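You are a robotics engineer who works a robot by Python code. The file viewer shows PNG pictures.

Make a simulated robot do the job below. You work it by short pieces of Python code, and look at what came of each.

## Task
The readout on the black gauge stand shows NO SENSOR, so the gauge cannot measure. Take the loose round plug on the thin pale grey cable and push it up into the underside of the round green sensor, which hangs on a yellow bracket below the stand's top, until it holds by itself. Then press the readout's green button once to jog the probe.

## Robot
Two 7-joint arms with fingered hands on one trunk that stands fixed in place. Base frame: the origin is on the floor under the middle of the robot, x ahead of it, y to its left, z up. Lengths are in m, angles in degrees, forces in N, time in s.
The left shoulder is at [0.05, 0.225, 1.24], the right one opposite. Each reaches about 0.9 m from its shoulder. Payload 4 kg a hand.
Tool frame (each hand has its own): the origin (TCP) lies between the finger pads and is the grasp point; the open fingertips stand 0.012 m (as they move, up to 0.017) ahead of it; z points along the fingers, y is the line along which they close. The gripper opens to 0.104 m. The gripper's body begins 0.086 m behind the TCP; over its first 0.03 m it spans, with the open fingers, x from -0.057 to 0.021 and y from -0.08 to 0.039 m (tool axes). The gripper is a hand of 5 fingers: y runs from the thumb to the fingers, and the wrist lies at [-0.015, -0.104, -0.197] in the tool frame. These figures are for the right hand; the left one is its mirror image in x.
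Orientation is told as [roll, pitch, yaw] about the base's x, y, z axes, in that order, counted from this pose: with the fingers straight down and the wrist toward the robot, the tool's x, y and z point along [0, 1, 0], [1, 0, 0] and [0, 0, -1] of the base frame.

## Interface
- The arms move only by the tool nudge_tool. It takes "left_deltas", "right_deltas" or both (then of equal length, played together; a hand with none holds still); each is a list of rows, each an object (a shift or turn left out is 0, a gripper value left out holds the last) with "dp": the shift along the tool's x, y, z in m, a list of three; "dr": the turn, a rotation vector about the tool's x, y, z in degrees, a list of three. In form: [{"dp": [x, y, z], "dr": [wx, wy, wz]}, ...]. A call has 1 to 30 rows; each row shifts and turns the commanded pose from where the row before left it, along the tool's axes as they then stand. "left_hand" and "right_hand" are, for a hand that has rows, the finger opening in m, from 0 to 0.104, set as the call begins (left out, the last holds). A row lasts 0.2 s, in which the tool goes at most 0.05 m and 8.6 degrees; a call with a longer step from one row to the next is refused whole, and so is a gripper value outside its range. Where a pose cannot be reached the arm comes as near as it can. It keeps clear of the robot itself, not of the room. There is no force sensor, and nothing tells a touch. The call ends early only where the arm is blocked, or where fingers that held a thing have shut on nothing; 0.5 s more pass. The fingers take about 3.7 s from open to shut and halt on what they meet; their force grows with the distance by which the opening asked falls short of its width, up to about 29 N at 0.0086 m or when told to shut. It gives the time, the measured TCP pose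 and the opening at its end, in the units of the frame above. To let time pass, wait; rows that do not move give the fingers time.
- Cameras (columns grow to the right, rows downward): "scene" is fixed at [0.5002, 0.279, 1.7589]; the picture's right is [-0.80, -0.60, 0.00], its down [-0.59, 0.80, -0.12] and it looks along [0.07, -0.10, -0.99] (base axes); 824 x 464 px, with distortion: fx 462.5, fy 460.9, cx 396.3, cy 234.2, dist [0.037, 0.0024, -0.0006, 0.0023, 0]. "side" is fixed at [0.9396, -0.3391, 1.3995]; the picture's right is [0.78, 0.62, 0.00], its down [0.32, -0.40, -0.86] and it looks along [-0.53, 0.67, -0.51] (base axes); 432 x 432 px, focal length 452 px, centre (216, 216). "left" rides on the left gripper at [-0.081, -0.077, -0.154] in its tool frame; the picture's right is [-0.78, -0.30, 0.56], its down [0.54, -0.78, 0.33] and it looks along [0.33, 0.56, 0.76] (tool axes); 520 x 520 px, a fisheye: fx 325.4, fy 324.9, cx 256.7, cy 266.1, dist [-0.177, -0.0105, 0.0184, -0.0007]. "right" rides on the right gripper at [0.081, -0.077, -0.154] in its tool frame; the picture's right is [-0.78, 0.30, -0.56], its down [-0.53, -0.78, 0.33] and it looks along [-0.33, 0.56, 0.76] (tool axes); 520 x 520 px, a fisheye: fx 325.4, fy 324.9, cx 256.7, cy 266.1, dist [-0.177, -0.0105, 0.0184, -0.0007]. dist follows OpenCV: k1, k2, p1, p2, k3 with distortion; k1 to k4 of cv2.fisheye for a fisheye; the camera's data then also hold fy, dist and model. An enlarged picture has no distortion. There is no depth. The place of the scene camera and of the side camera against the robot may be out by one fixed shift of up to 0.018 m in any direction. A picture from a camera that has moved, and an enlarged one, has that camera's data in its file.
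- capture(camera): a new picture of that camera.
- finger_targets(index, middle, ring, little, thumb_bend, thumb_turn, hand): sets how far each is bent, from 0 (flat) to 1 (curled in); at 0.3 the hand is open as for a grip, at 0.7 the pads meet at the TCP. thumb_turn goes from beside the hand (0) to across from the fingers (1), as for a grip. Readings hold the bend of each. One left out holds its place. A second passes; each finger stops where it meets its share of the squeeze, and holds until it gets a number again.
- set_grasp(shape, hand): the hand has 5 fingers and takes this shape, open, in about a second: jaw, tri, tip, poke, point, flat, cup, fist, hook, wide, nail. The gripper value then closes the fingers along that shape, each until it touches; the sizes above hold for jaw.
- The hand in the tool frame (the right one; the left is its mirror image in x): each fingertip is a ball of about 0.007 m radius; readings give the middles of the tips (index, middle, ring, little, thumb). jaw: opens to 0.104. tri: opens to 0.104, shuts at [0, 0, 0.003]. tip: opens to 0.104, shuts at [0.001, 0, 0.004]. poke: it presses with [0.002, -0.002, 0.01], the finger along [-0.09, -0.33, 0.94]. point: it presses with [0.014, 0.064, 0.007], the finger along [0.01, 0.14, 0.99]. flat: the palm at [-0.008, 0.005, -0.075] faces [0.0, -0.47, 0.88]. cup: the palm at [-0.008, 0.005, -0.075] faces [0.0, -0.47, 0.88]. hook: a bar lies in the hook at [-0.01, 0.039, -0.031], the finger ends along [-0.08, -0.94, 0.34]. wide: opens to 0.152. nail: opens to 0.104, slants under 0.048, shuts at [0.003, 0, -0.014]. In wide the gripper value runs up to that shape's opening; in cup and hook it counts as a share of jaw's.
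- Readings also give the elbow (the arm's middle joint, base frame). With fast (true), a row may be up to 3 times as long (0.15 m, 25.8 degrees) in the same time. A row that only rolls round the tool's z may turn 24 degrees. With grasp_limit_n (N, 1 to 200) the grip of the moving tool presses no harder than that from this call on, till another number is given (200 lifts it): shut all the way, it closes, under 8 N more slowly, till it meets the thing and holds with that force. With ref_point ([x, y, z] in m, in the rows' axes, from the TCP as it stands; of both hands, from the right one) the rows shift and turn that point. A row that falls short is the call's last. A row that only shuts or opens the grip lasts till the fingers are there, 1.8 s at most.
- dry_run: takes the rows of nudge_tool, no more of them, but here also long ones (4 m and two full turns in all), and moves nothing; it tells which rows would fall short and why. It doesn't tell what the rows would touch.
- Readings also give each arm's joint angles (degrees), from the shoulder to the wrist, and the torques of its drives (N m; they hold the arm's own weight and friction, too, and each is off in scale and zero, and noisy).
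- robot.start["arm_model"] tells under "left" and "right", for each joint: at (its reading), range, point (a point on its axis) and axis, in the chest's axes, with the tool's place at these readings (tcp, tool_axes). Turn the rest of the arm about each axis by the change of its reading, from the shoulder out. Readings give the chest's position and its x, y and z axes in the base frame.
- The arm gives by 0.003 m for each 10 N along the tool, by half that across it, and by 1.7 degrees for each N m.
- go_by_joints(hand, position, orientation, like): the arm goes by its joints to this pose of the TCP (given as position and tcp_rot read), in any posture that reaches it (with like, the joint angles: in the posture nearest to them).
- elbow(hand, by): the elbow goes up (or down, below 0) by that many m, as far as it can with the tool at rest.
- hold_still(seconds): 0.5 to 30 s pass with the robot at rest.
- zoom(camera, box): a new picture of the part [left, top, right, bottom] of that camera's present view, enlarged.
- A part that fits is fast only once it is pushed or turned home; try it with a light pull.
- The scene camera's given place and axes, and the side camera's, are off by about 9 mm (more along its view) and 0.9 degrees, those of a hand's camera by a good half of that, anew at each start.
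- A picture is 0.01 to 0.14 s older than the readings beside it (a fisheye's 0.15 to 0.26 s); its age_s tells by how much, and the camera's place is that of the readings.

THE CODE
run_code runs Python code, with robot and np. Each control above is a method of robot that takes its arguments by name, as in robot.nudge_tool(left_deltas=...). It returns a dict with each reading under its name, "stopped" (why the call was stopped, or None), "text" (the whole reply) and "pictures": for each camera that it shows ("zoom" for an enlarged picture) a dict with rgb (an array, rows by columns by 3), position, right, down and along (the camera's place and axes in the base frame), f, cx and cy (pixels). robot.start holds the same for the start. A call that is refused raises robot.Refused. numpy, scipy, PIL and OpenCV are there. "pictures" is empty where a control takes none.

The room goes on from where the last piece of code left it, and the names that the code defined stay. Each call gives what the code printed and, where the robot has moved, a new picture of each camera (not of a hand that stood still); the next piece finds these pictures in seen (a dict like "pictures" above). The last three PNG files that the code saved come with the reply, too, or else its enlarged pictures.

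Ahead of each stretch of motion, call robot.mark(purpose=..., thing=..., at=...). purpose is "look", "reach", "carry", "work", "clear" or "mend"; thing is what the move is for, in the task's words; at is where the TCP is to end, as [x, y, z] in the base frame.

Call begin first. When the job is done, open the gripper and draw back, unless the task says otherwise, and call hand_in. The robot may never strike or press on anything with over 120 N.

Request:
begin()

```text
The code runs in /workdir/runs/start0.
time: 0.0
left_position: [0.4715, 0.4336, 1.2224]
left_tcp_rot: [0.0, -0.2, 19.4]
left_opening: 0.1035
left_shape: jaw
left_bend: [0.3, 0.3, 0.3, 0.3, 0.3, 0.97]
left_fingertips: [[-0.0061, 0.0578, 0.0027], [0.0104, 0.0589, 0.0047], [0.028, 0.06, 0.0004], [0.0432, 0.0574, -0.0189], [0.0002, -0.0584, 0.0023]]
left_joint angles: [-3.9, 107.6, 23.8, 113.0, 86.2, -75.6, 50.0]
left_joint torques: [8.69, 14.76, 7.3, -2.46, -0.33, 0.56, -0.11]
left_elbow: [0.0771, 0.5539, 1.3514]
right_position: [0.6465, 0.0005, 1.1818]
right_tcp_rot: [0.0, 0.1, 19.3]
right_opening: 0.1036
right_shape: jaw
right_bend: [0.3, 0.3, 0.3, 0.3, 0.3, 0.97]
right_fingertips: [[0.0056, 0.0576, 0.0031], [-0.0116, 0.059, 0.004], [-0.028, 0.0589, 0.0002], [-0.0436, 0.0562, -0.0193], [0.0, -0.0587, 0.0018]]
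right_joint angles: [82.4, 11.9, -52.9, 79.0, 50.6, -92.7, 33.2]
right_joint torques: [31.69, 0.26, 3.97, 2.77, -0.33, 0.86, -0.32]
right_elbow: [0.3947, -0.2799, 1.2067]
chest position: [0.0001, -0.0007, 1.2404]
chest axes: [[1.0, 0.0, 0.0], [0.0, 1.0, 0.0], [0.0, 0.0, 1.0]]
at 0 s; pictures: scene, right, left, side
```

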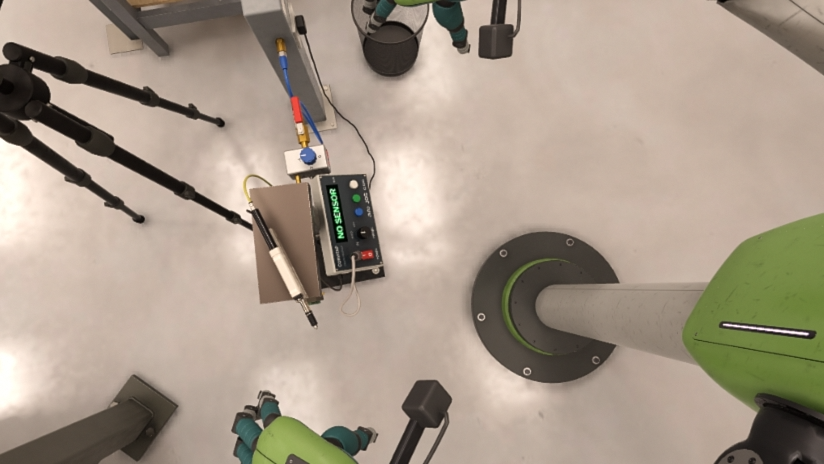

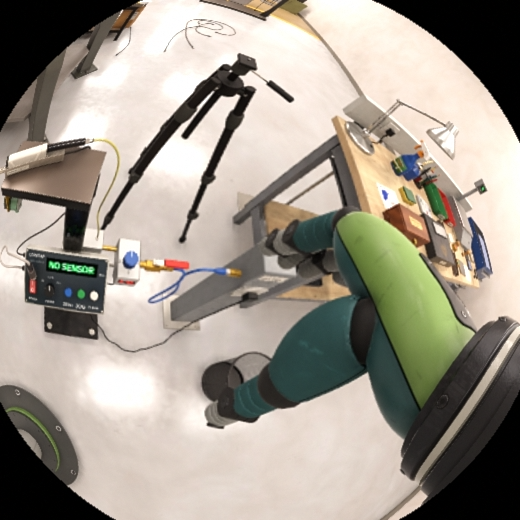

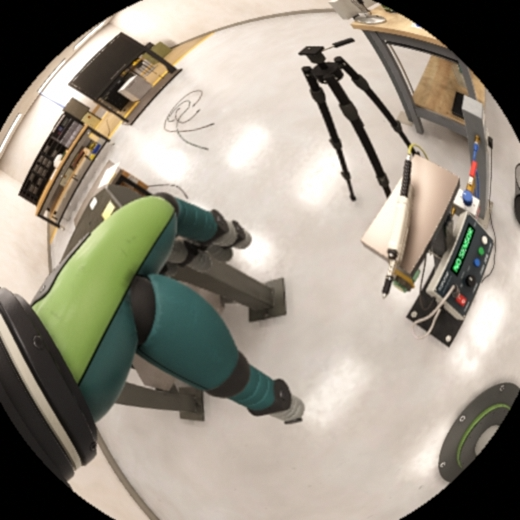

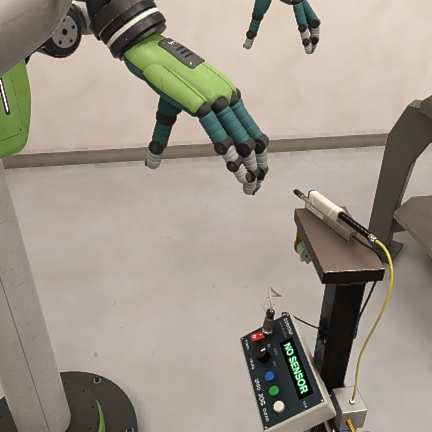

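```python
import numpy as np, cv2
from PIL import Image
print(robot.start.keys())
print(robot.start['arm_model'])
for k,p in robot.start['pictures'].items():
    print(k,{a:b for a,b in p.items() if a!='rgb'})
z1=robot.zoom(camera='scene',box=[230,150,410,340])
z2=robot.zoom(camera='side',box=[230,180,400,432])
z3=robot.zoom(camera='left',box=[350,200,500,360])
```

```text
dict_keys(['stopped', 'text', 'time', 'left_position', 'left_tcp_rot', 'left_opening', 'left_shape', 'left_bend', 'left_fingertips', 'left_joint angles', 'left_joint torques', 'left_elbow', 'right_position', 'right_tcp_rot', 'right_opening', 'right_shape', 'right_bend', 'right_fingertips', 'right_joint angles', 'right_joint torques', 'right_elbow', 'chest position', 'chest axes', 'pictures', 'arm_model'])
{'left': {'at': [-3.94, 107.57, 23.84, 113.01, 86.17, -75.57, 50.01], 'range': [[-66.0, 170.0], [-23.0, 147.0], [-147.0, 147.0], [2.0, 144.0], [-164.0, 164.0], [-115.0, 115.0], [-172.0, 172.0]], 'point': [[0.05, 0.155, 0.0], [0.05, 0.225, 0.0], [0.0522, 0.3251, 0.0316], [0.0761, 0.5562, 0.1118], [0.1742, 0.5216, 0.1387], [0.3663, 0.4128, 0.1787], [0.3977, 0.4238, 0.1349]], 'axis': [[0.0, -1.0, 0.0], [0.9976, 0.0, -0.0687], [-0.0208, -0.9533, -0.3012], [0.3433, 0.2761, -0.8977], [-0.8562, 0.485, -0.1783], [-0.3624, -0.8095, -0.4619], [-0.57, -0.1996, 0.797]], 'slides': [False, False, False, False, False, False, False], 'tcp': [0.4704, 0.4333, -0.0182], 'tool_axes': [[-0.3321, 0.9432, -0.0013], [0.9432, 0.3321, 0.0027], [0.003, -0.0003, -1.0]]}, 'right': {'at': [82.42, 11.87, -52.88, 79.02, 50.61, -92.74, 33.16], 'range': [[-66.0, 170.0], [-23.0, 147.0], [-147.0, 147.0], [2.0, 144.0], [-164.0, 164.0], [-115.0, 115.0], [-172.0, 172.0]], 'point': [[0.05, -0.155, 0.0], [0.05, -0.225, 0.0], [0.1519, -0.2466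, -0.0135], [0.3944, -0.2814, -0.0336], [0.4571, -0.2116, 0.0188], [0.5519, -0.0485, 0.1403], [0.5832, -0.0376, 0.0964]], 'axis': [[0.0, -1.0, 0.0], [-0.1319, 0.0, -0.9913], [0.9701, -0.2057, -0.129], [-0.0179, -0.5906, 0.8068], [0.4225, 0.7269, 0.5414], [0.689, -0.6457, 0.3292], [0.568, 0.199, -0.7986]], 'slides': [False, False, False, False, False, False, False], 'tcp': [0.6455, 0.0002, -0.0569], 'tool_axes': [[-0.3306, 0.9438, 0.0001], [0.9438, 0.3306, 0.0001], [0.0001, 0.0001, -1.0]]}}
scene {'position': array([0.5002, 0.279 , 1.7589]), 'right': array([-0.8032, -0.5956,  0.    ]), 'down': array([-0.5912,  0.7973, -0.1217]), 'along': array([ 0.0725, -0.0978, -0.9926]), 'f': 462.5, 'cx': 396.3, 'cy': 234.2, 'fy': 460.9, 'dist': array([ 0.037 ,  0.0024, -0.0006,  0.0023,  0.    ]), 'model': 'radial', 'age_s': 0.093}
right {'position': array([0.5456, 0.053 , 1.3368]), 'right': array([ 0.5358, -0.6344,  0.5571]), 'down': array([-0.5555, -0.7618, -0.3333]), 'along': array([ 0.6359, -0.1309, -0.7606]), 'f': 325.4, 'cx': 256.7, 'cy': 266.1, 'fy': 324.9, 'dist': array([-0.177 , -0.0105,  0.0184, -0.0007]), 'model': 'fisheye', 'age_s': 0.212}
left {'position': array([0.4239, 0.3321, 1.3753]), 'right': array([-0.0195, -0.8308, -0.5563]), 'down': array([-0.909 ,  0.2465, -0.3361]), 'along': array([ 0.4163,  0.4991, -0.76  ]), 'f': 325.4, 'cx': 256.7, 'cy': 266.1, 'fy': 324.9, 'dist': array([-0.177 , -0.0105,  0.0184, -0.0007]), 'model': 'fisheye', 'age_s': 0.26}
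side {'position': array([ 0.9396, -0.3391,  1.3995]), 'right': array([0.7837, 0.6212, 0.    ]), 'down': array([ 0.3199, -0.4035, -0.8572]), 'along': array([-0.5325,  0.6718, -0.5149]), 'f': 451.5, 'cx': 216.0, 'cy': 216.0, 'age_s': 0.105}
at 0 s; pictures: 002_zoom.png, 003_zoom.png, 004_zoom.png
```

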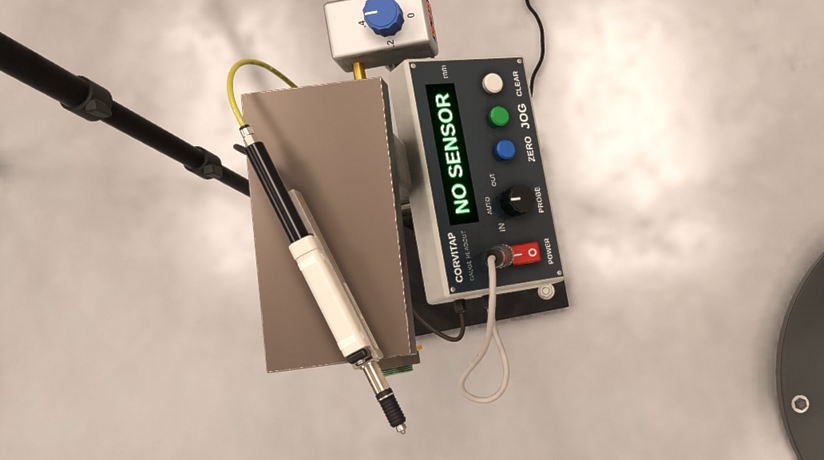

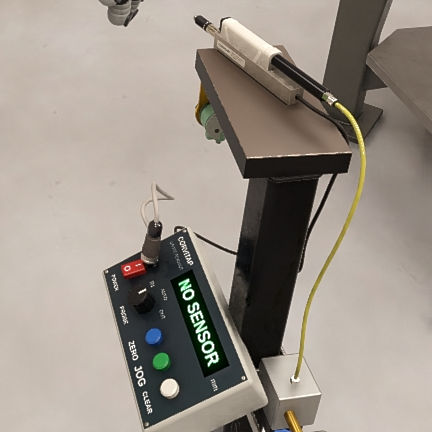

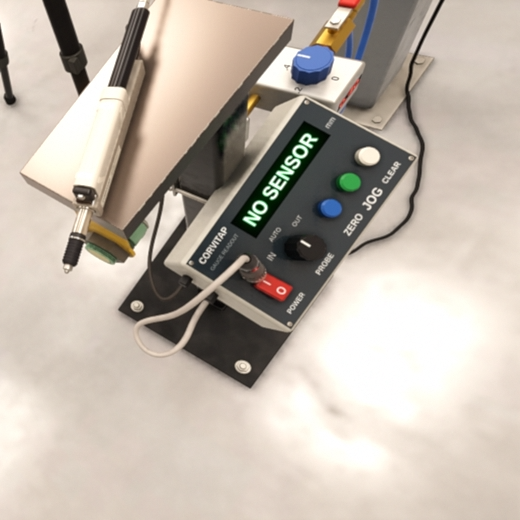

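```python
def save(r,name,scale=1):
    p=r['pictures']['zoom'] if 'pictures' in r else r
    im=Image.fromarray(p['rgb'])
    if scale!=1: im=im.resize((int(im.width*scale),int(im.height*scale)),Image.LANCZOS)
    im.save(name)
    return p
def info(p): print({a:b for a,b in p.items() if a!='rgb'},p['rgb'].shape)
a=save(robot.zoom(camera='side',box=[240,280,312,352]),'a.png',2)
b=save(robot.zoom(camera='side',box=[275,205,347,277]),'b.png',2)
c=save(robot.zoom(camera='scene',box=[300,235,400,325]),'c.png',1.5)
for p in (a,b,c): info(p)
```

```text
{'position': array([ 0.9396, -0.3391,  1.3995]), 'right': array([0.7837, 0.6212, 0.    ]), 'down': array([ 0.3199, -0.4035, -0.8572]), 'along': array([-0.5325,  0.6718, -0.5149]), 'f': 2708.7, 'cx': -144.0, 'cy': -384.0, 'age_s': 0.105} (432, 432, 3)
{'position': array([ 0.9396, -0.3391,  1.3995]), 'right': array([0.7837, 0.6212, 0.    ]), 'down': array([ 0.3199, -0.4035, -0.8572]), 'along': array([-0.5325,  0.6718, -0.5149]), 'f': 2708.7, 'cx': -354.0, 'cy': 66.0, 'age_s': 0.105} (432, 432, 3)
{'position': array([0.5002, 0.279 , 1.7589]), 'right': array([-0.8032, -0.5956,  0.    ]), 'down': array([-0.5912,  0.7973, -0.1217]), 'along': array([ 0.0725, -0.0978, -0.9926]), 'f': 2357.4, 'cx': 647.8, 'cy': -4.3, 'age_s': 0.093} (460, 824, 3)
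at 0 s; pictures: a.png, b.png, c.png
```

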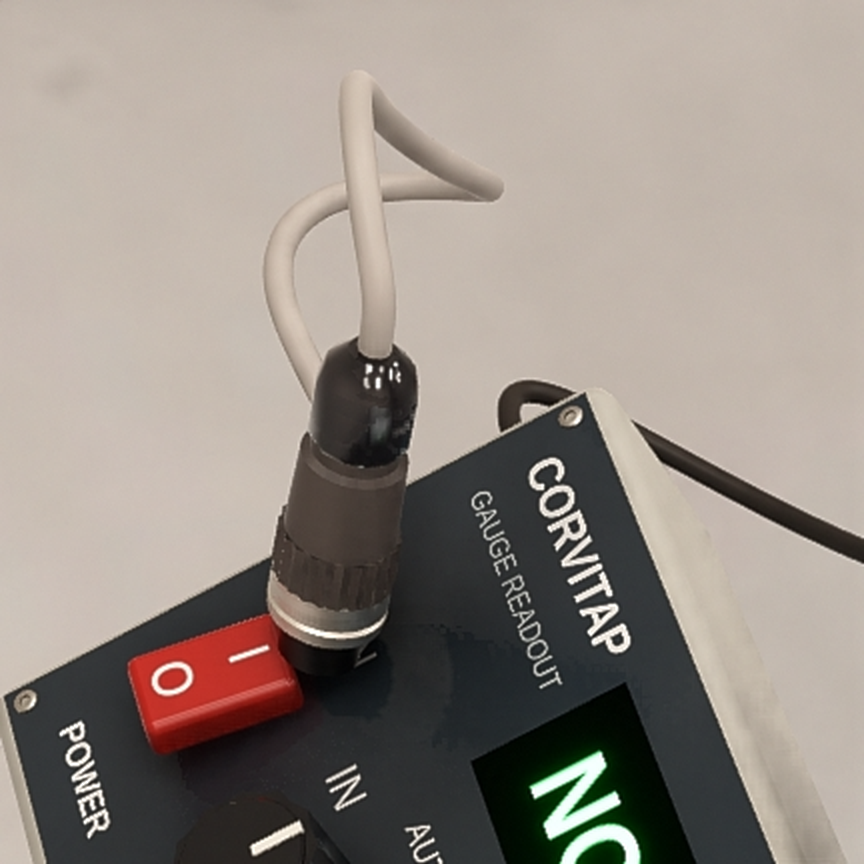

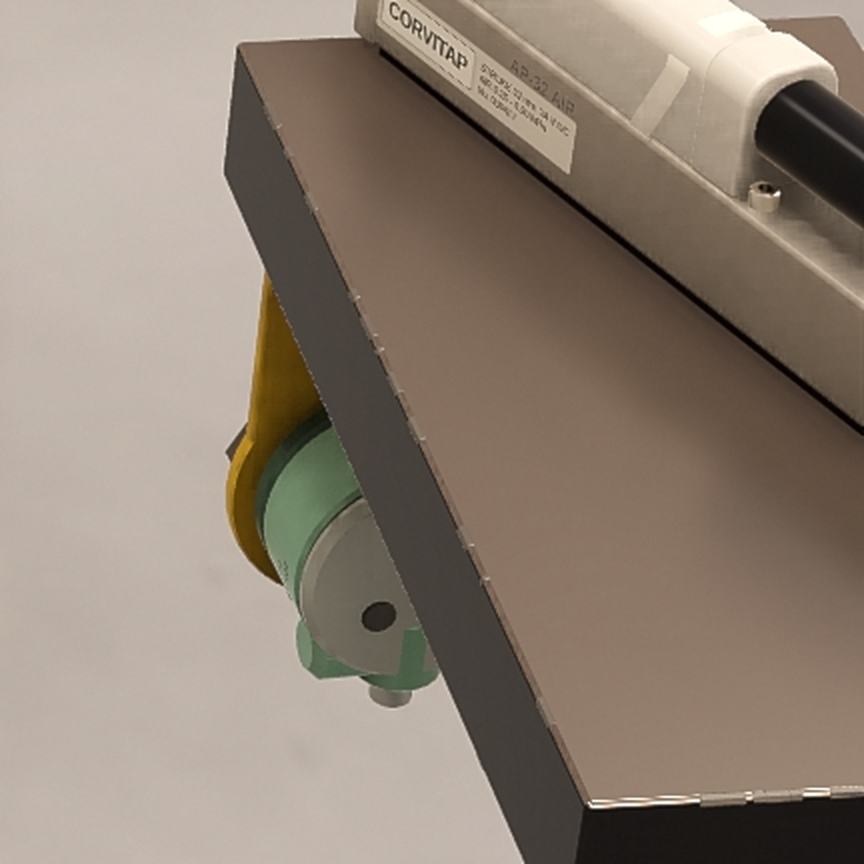

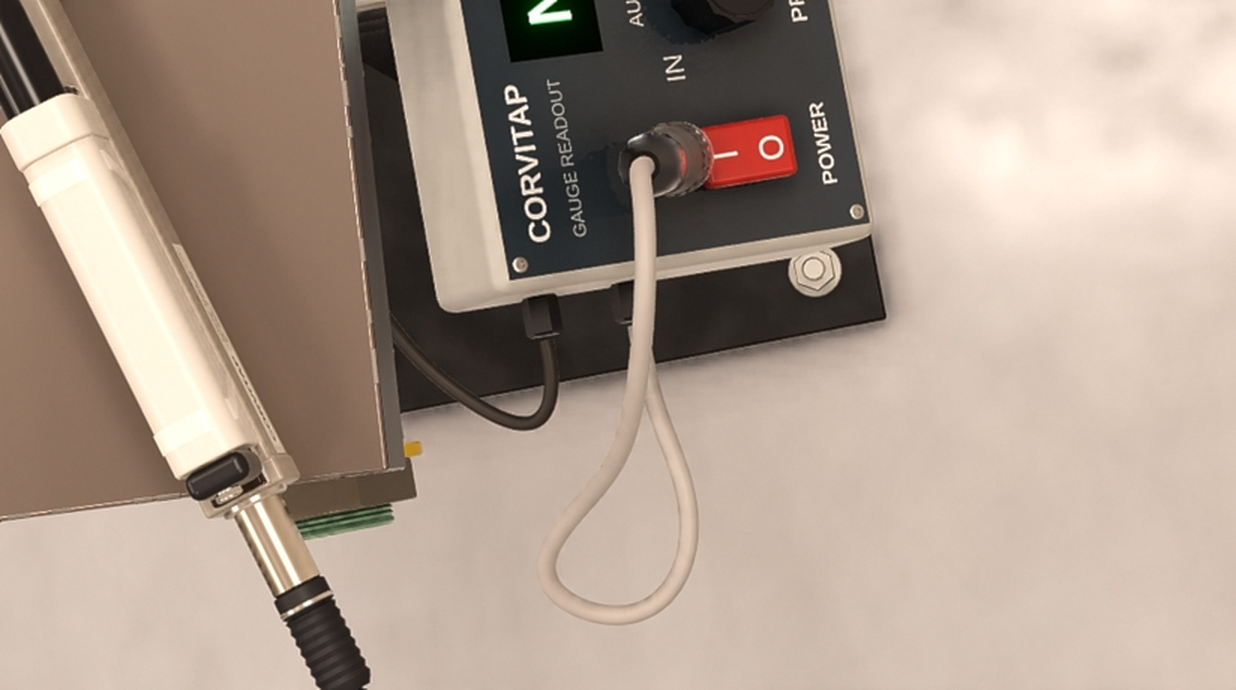

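```python
d=save(robot.zoom(camera='left',box=[385,255,475,345]),'d.png',2)
e=save(robot.zoom(camera='right',box=[0,225,90,315]),'e.png',2)
f=save(robot.zoom(camera='right',box=[0,150,90,240]),'f.png',2)
for p in (d,e,f): info(p)
```

```text
{'position': array([0.4239, 0.3321, 1.3753]), 'right': array([-0.0195, -0.8308, -0.5563]), 'down': array([-0.909 ,  0.2465, -0.3361]), 'along': array([ 0.4163,  0.4991, -0.76  ]), 'f': 947.5, 'cx': -407.9, 'cy': 114.1, 'age_s': 0.26} (520, 520, 3)
{'position': array([0.5456, 0.053 , 1.3368]), 'right': array([ 0.5358, -0.6344,  0.5571]), 'down': array([-0.5555, -0.7618, -0.3333]), 'along': array([ 0.6359, -0.1309, -0.7606]), 'f': 669.7, 'cx': 921.7, 'cy': 245.1, 'age_s': 0.212} (520, 520, 3)
{'position': array([0.5456, 0.053 , 1.3368]), 'right': array([ 0.5358, -0.6344,  0.5571]), 'down': array([-0.5555, -0.7618, -0.3333]), 'along': array([ 0.6359, -0.1309, -0.7606]), 'f': 492.5, 'cx': 816.7, 'cy': 468.1, 'age_s': 0.212} (520, 520, 3)
at 0 s; pictures: d.png, e.png, f.png
```

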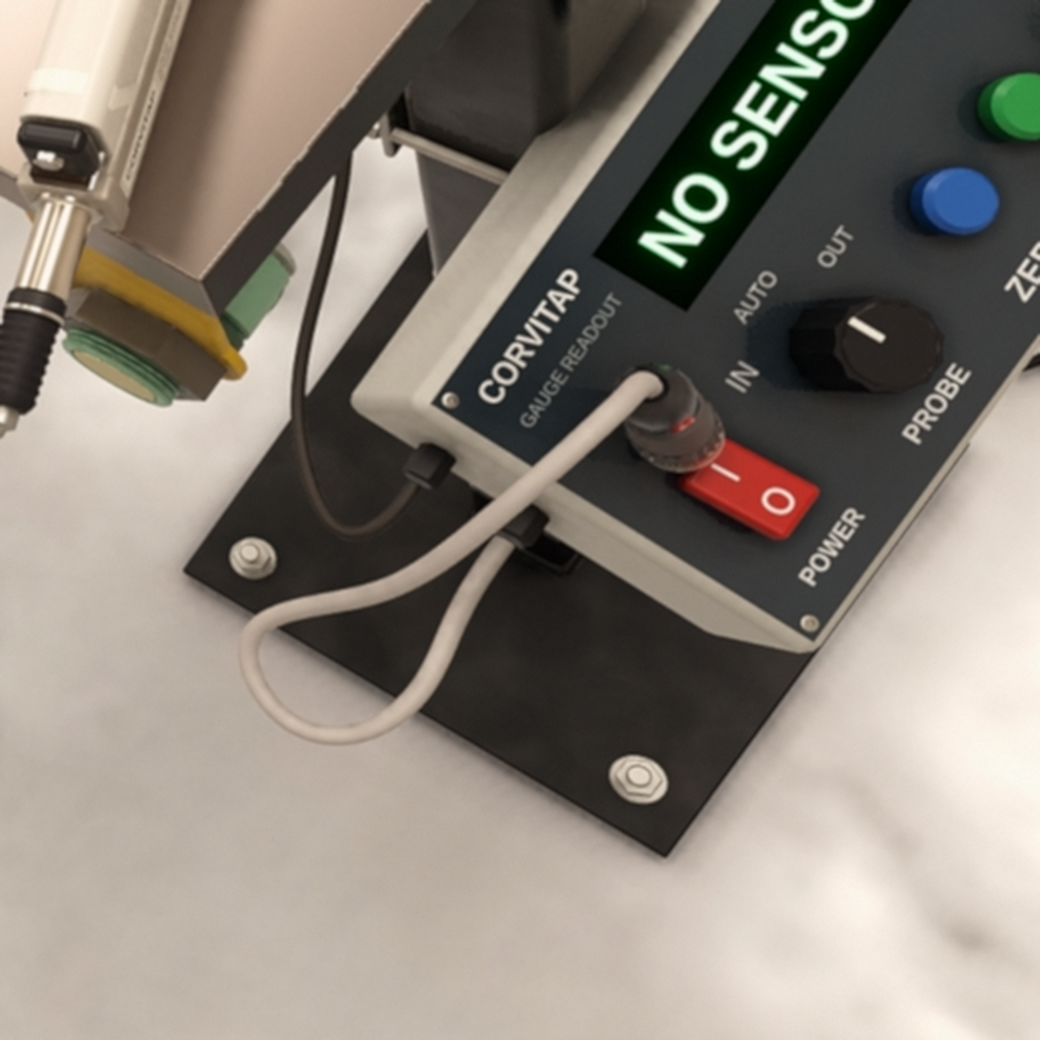

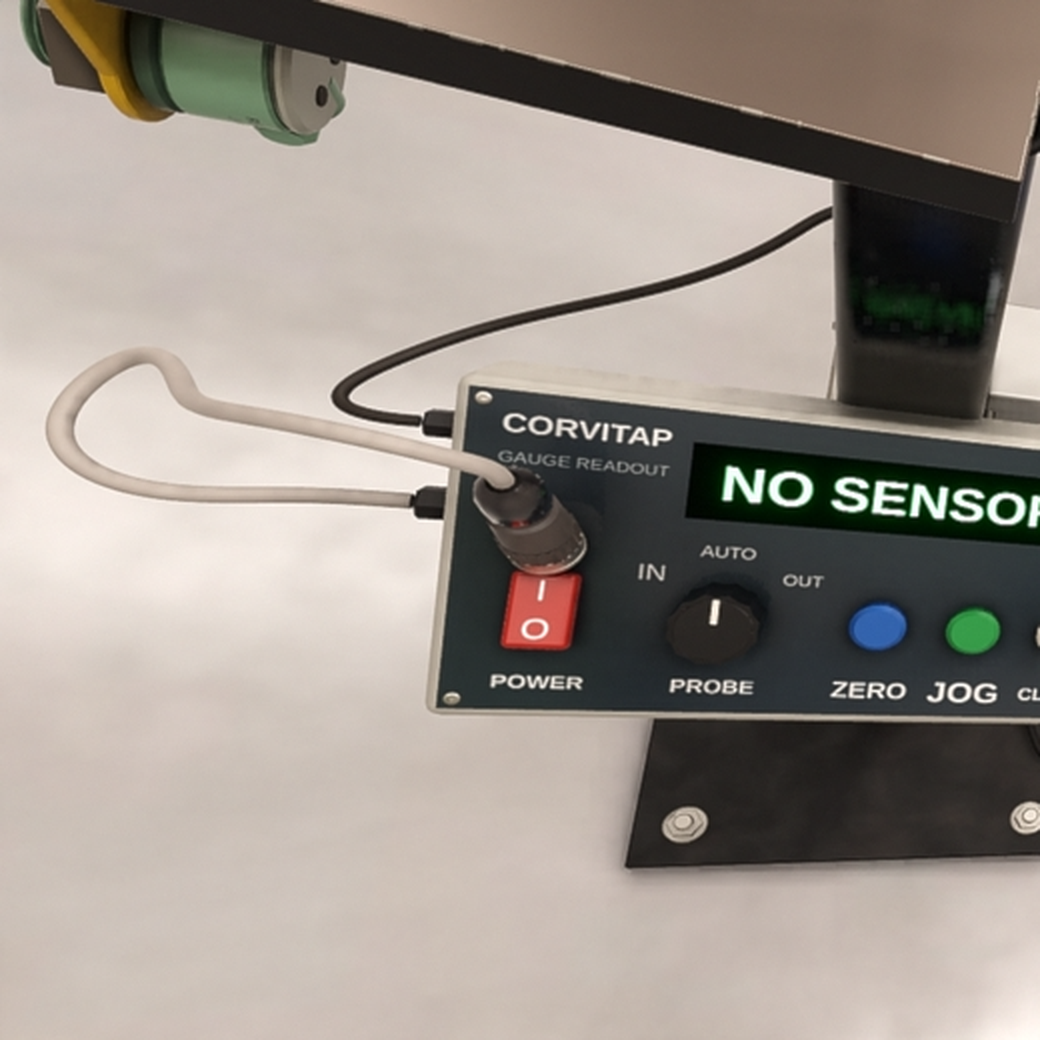

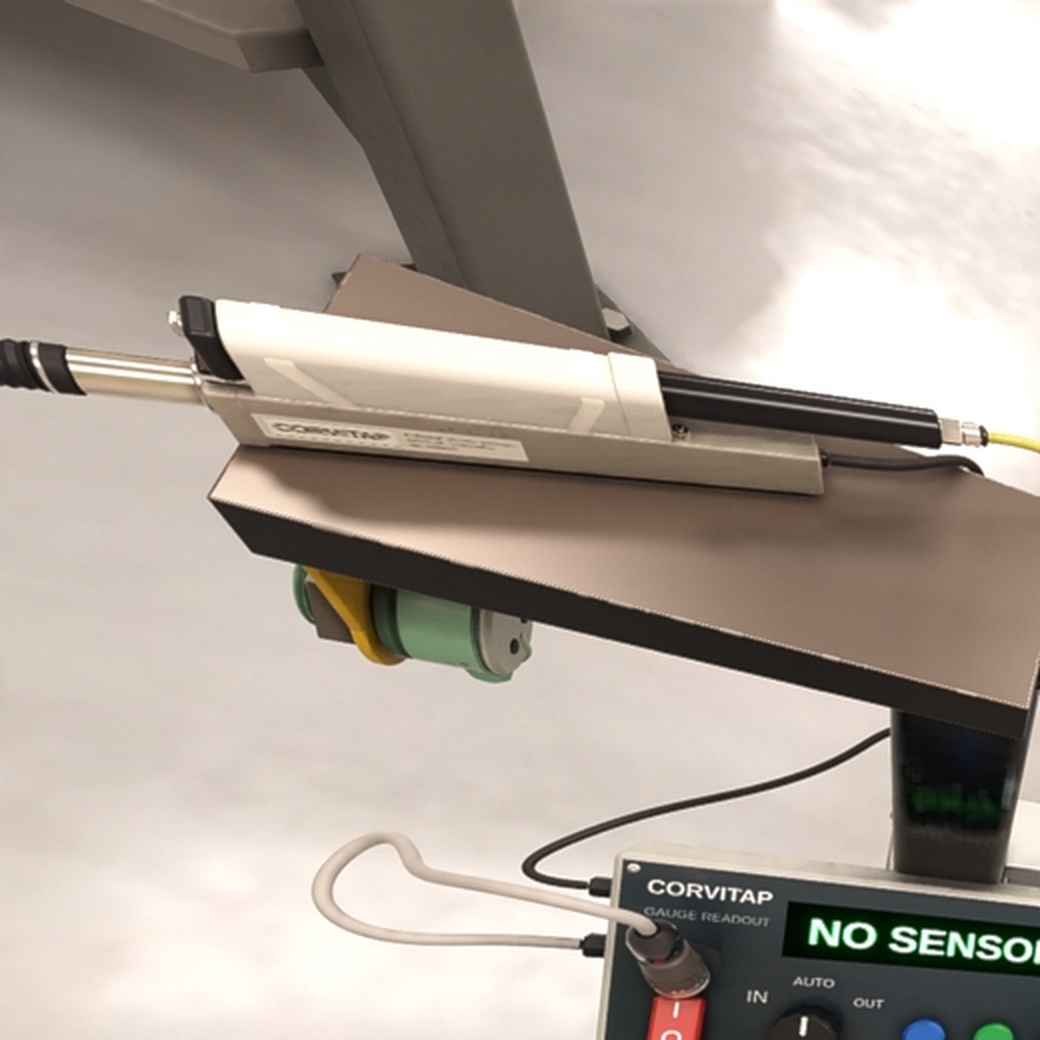

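```python
from scipy.spatial.transform import Rotation as Rot
np.set_printoptions(precision=4,suppress=True,linewidth=160)
def ray(p,u,v):
    fx=p['f']; fy=p.get('fy',fx)
    if 'dist' in p and p.get('model') is not None:
        K=np.array([[fx,0,p['cx']],[0,fy,p['cy']],[0,0,1.]])
        pt=np.array([[[u,v]]],float)
        if p['model']=='fisheye': x,y=cv2.fisheye.undistortPoints(pt,K,np.array(p['dist'],float))[0,0]
        else: x,y=cv2.undistortPoints(pt,K,np.array(p['dist'],float))[0,0]
    else:
        x=(u-p['cx'])/fx; y=(v-p['cy'])/fy
    d=x*np.array(p['right'])+y*np.array(p['down'])+np.array(p['along'])
    return np.array(p['position'],float),d/np.linalg.norm(d)
def proj(p,X):
    X=np.atleast_2d(np.array(X,float))
    R=np.array([p['right'],p['down'],p['along']])
    c=(X-p['position'])@R.T
    fx=p['f']; fy=p.get('fy',fx)
    K=np.array([[fx,0,p['cx']],[0,fy,p['cy']],[0,0,1.]])
    if 'dist' in p and p.get('model') is not None:
        if p['model']=='fisheye':
            r=np.hypot(c[:,0],c[:,1]); th=np.arctan2(r,c[:,2]); k=p['dist']
            td=th*(1+k[0]*th**2+k[1]*th**4+k[2]*th**6+k[3]*th**8)
            o=np.stack([fx*td*c[:,0]/r+p['cx'],fy*td*c[:,1]/r+p['cy']],1)
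        else:
            o=cv2.projectPoints(c.reshape(-1,1,3),np.zeros(3),np.zeros(3),K,np.array(p['dist'],float))[0][:,0]
    else:
        o=np.stack([fx*c[:,0]/c[:,2]+p['cx'],fy*c[:,1]/c[:,2]+p['cy']],1)
    return o if len(o)>1 else o[0]
def tri(rays):
    A=np.zeros((3,3));bb=np.zeros(3)
    for o,d_ in rays:
        M=np.eye(3)-np.outer(d_,d_);A+=M;bb+=M@o
    X=np.linalg.solve(A,bb)
    return X,np.array([np.linalg.norm(np.cross(X-o,d_)) for o,d_ in rays])
def us(u,v,s): return ((u+.5)/s-.5,(v+.5)/s-.5)
obs={
'S1':[('side',a,us(570,415,2)),('scene',c,us(520,264,1.5)),('left',d,us(450,400,2)),('right',e,us(484,398,2))],
'S2':[('side',a,us(25,700,2)),('scene',c,us(857,212,1.5)),('left',d,us(809,623,2)),('right',e,us(451,698,2))],
'O':[('side',a,us(173,679,2)),('scene',c,us(771,147,1.5)),('left',d,us(778,501,2)),('right',e,us(535,628,2))],
'C1':[('side',b,us(238,44,2)),('scene',c,us(386,468,1.5)),('left',d,us(203,279,2)),('right',f,us(209,497,2))],
'ent':[('side',a,us(376,350,2)),('scene',c,us(643,165,1.5)),('left',d,us(652,383,2)),('right',e,us(505,478,2))],
'bolt':[('scene',c,us(815,269,1.5)),('left',d,us(638,776,2)),('right',e,us(683,822,2))],
'C2':[('side',b,us(586,803,2)),('right',f,us(1028,708,2))],
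}
for k,v in obs.items():
    print(k,*tri([ray(p,*uv) for n,p,uv in v]))
g=save(robot.zoom(camera='side',box=[250,350,332,432]),'a.png',2)
h=save(robot.zoom(camera='scene',box=[280,140,400,230]),'b.png',1.5)
i_=save(robot.zoom(camera='right',box=[60,230,150,320]),'c.png',2)
```

```text
S1 [0.6149 0.3172 0.7242] [0.001  0.0195 0.0113 0.0082]
S2 [0.5489 0.2468 0.67  ] [0.0015 0.0189 0.0115 0.0075]
O [0.5794 0.247  0.6942] [0.0012 0.0195 0.0118 0.0079]
C1 [0.5838 0.3602 0.9524] [0.0019 0.0179 0.0094 0.0087]
ent [0.5994 0.2733 0.763 ] [0.001  0.0191 0.0113 0.0081]
bolt [0.5815 0.2661 0.0898] [0.0223 0.0185 0.0053]
C2 [0.7144 0.2224 0.944 ] [0.0027 0.0027]
at 0 s; pictures: a.png, b.png, c.png
```

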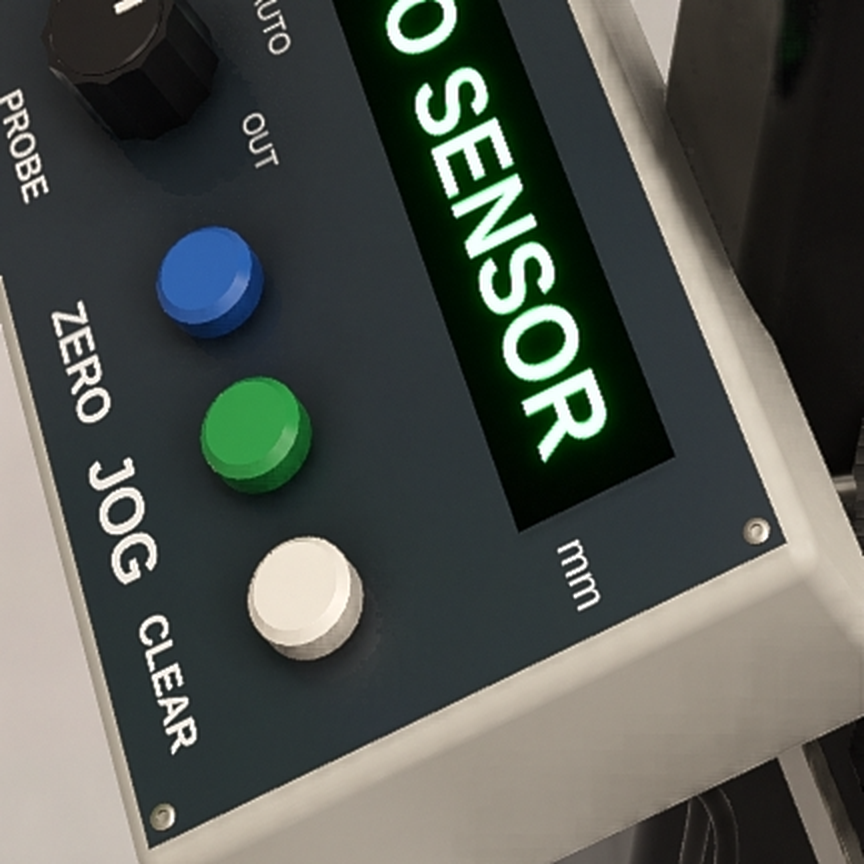

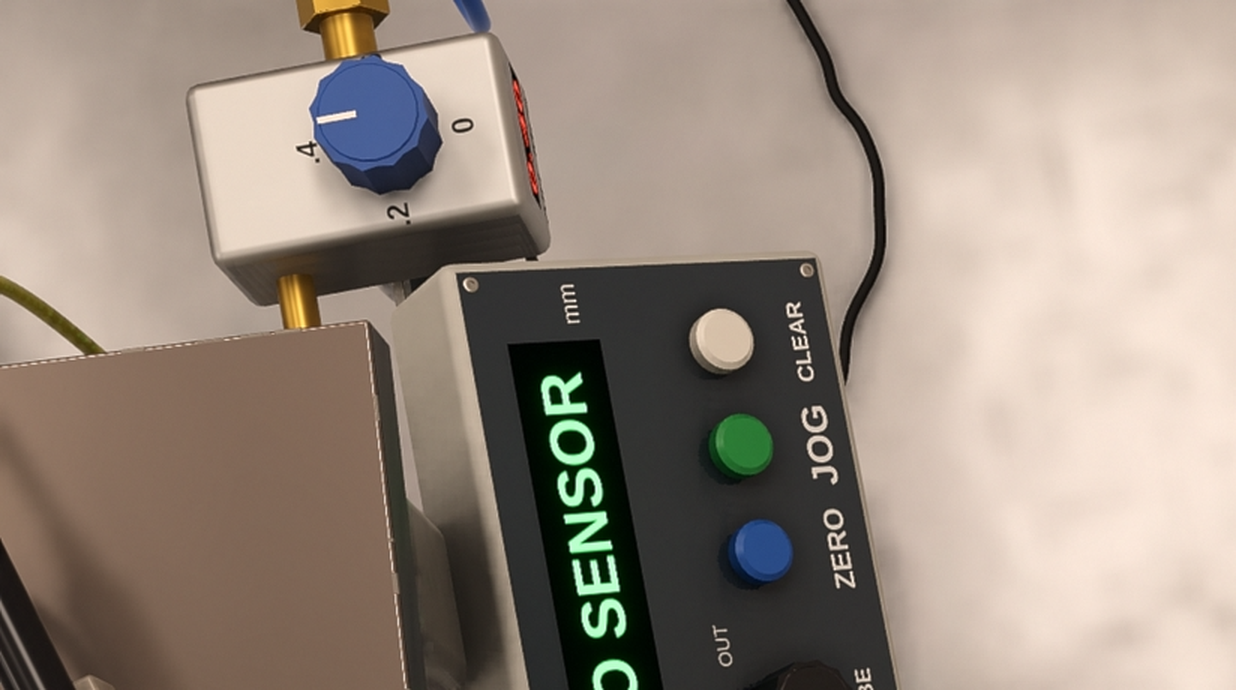

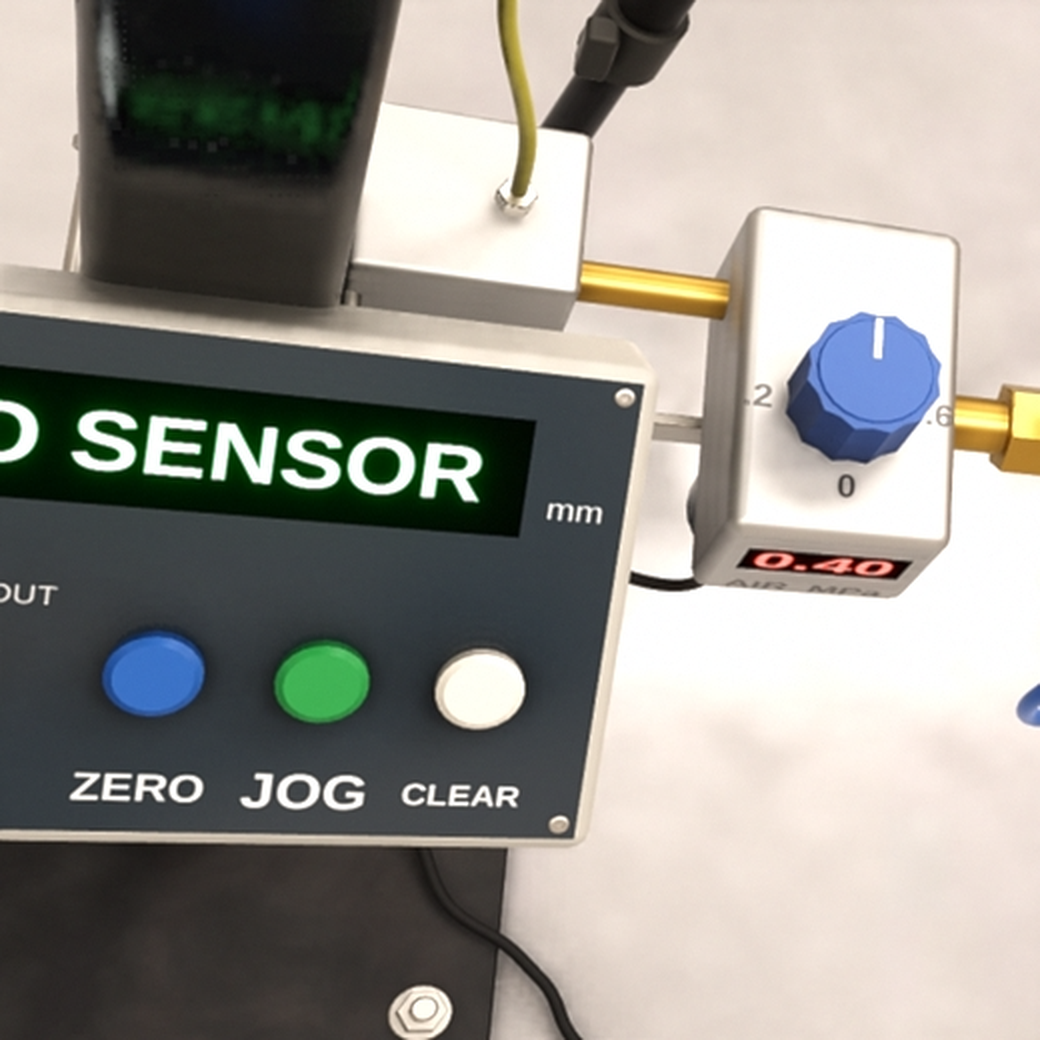

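```python
j=save(robot.zoom(camera='left',box=[430,180,520,270]),'a.png',2)
k_=save(robot.zoom(camera='left',box=[420,375,520,475]),'b.png',2)
l_=save(robot.zoom(camera='scene',box=[460,222,640,392]),'c.png',1.5)
```

```text
at 0 s; pictures: a.png, b.png, c.png
```

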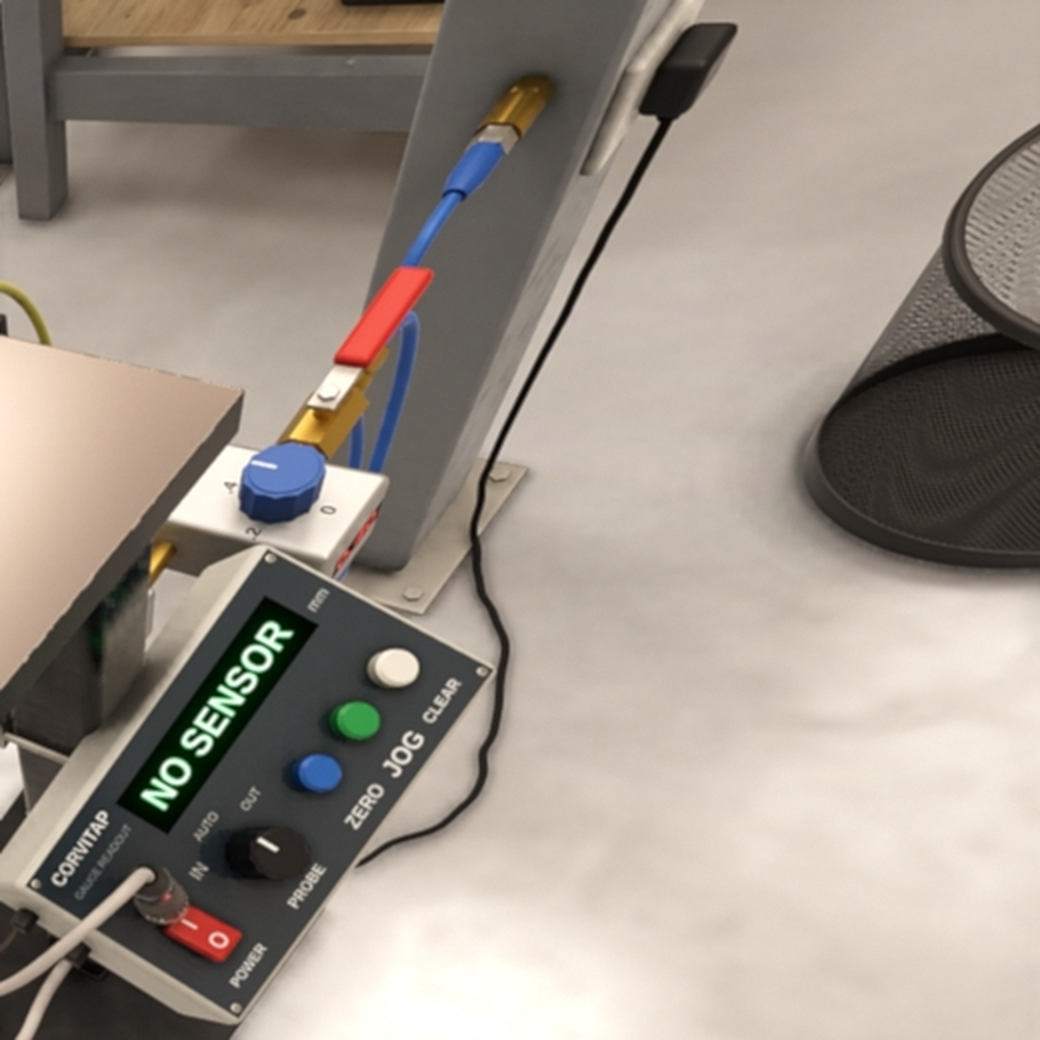

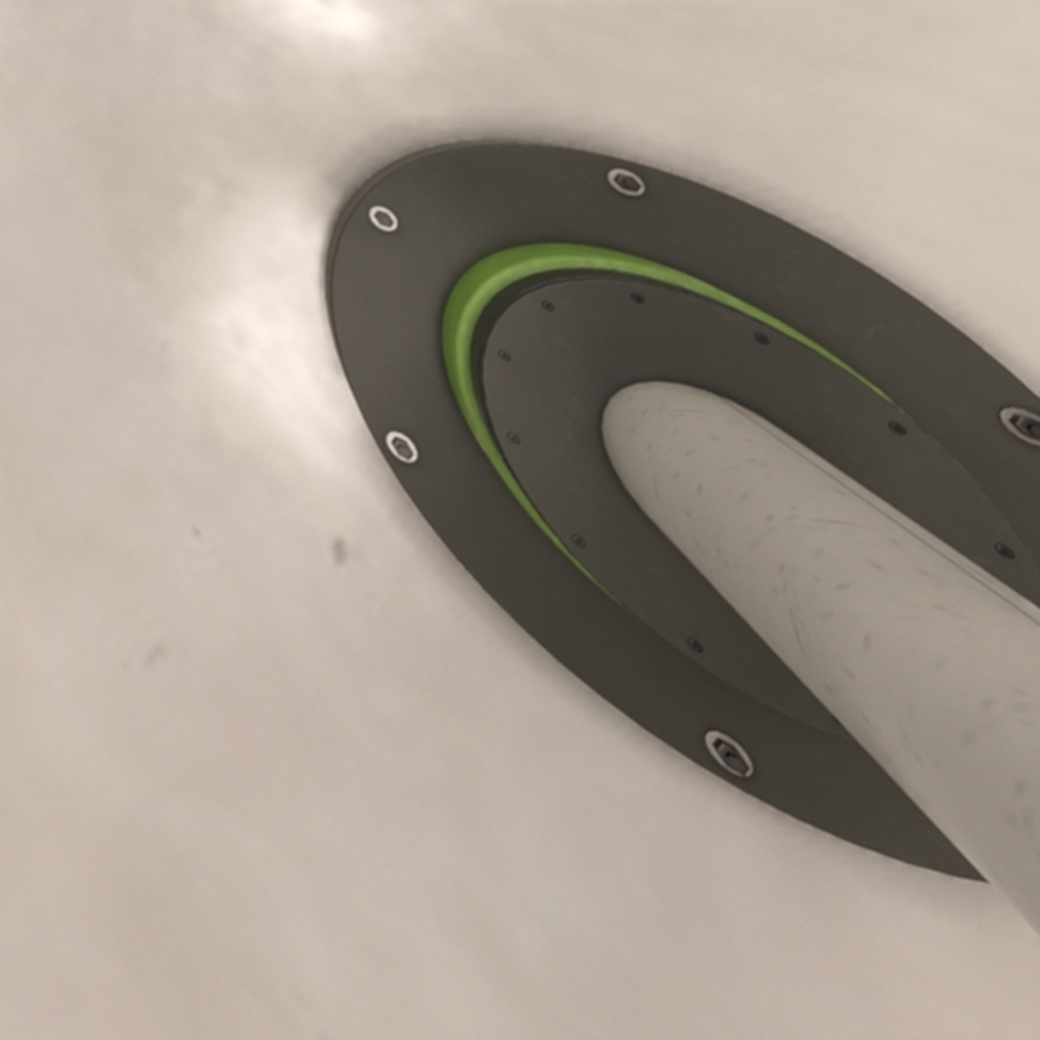

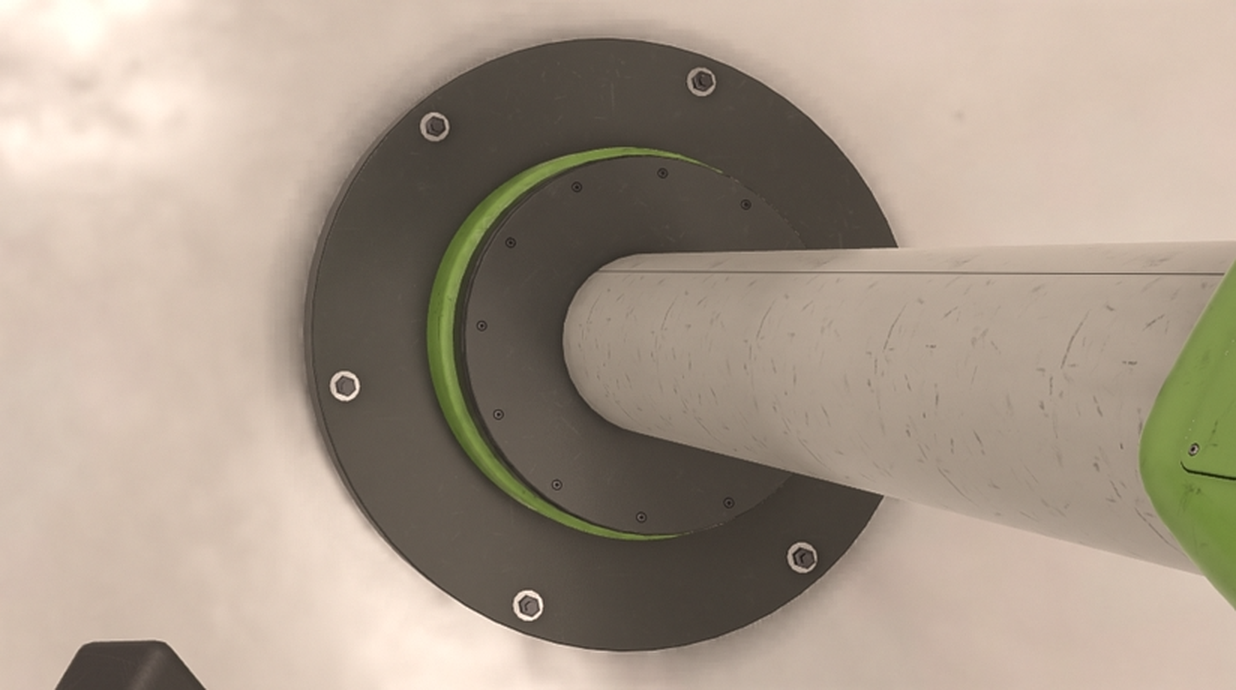

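```python
m_=save(robot.zoom(camera='right',box=[0,380,110,490]),'a.png',2)
n_=save(robot.zoom(camera='side',box=[40,330,142,432]),'b.png',2)
o_=save(robot.zoom(camera='side',box=[135,70,275,210]),'c.png',2)
```

```text
at 0 s; pictures: a.png, b.png, c.png
```

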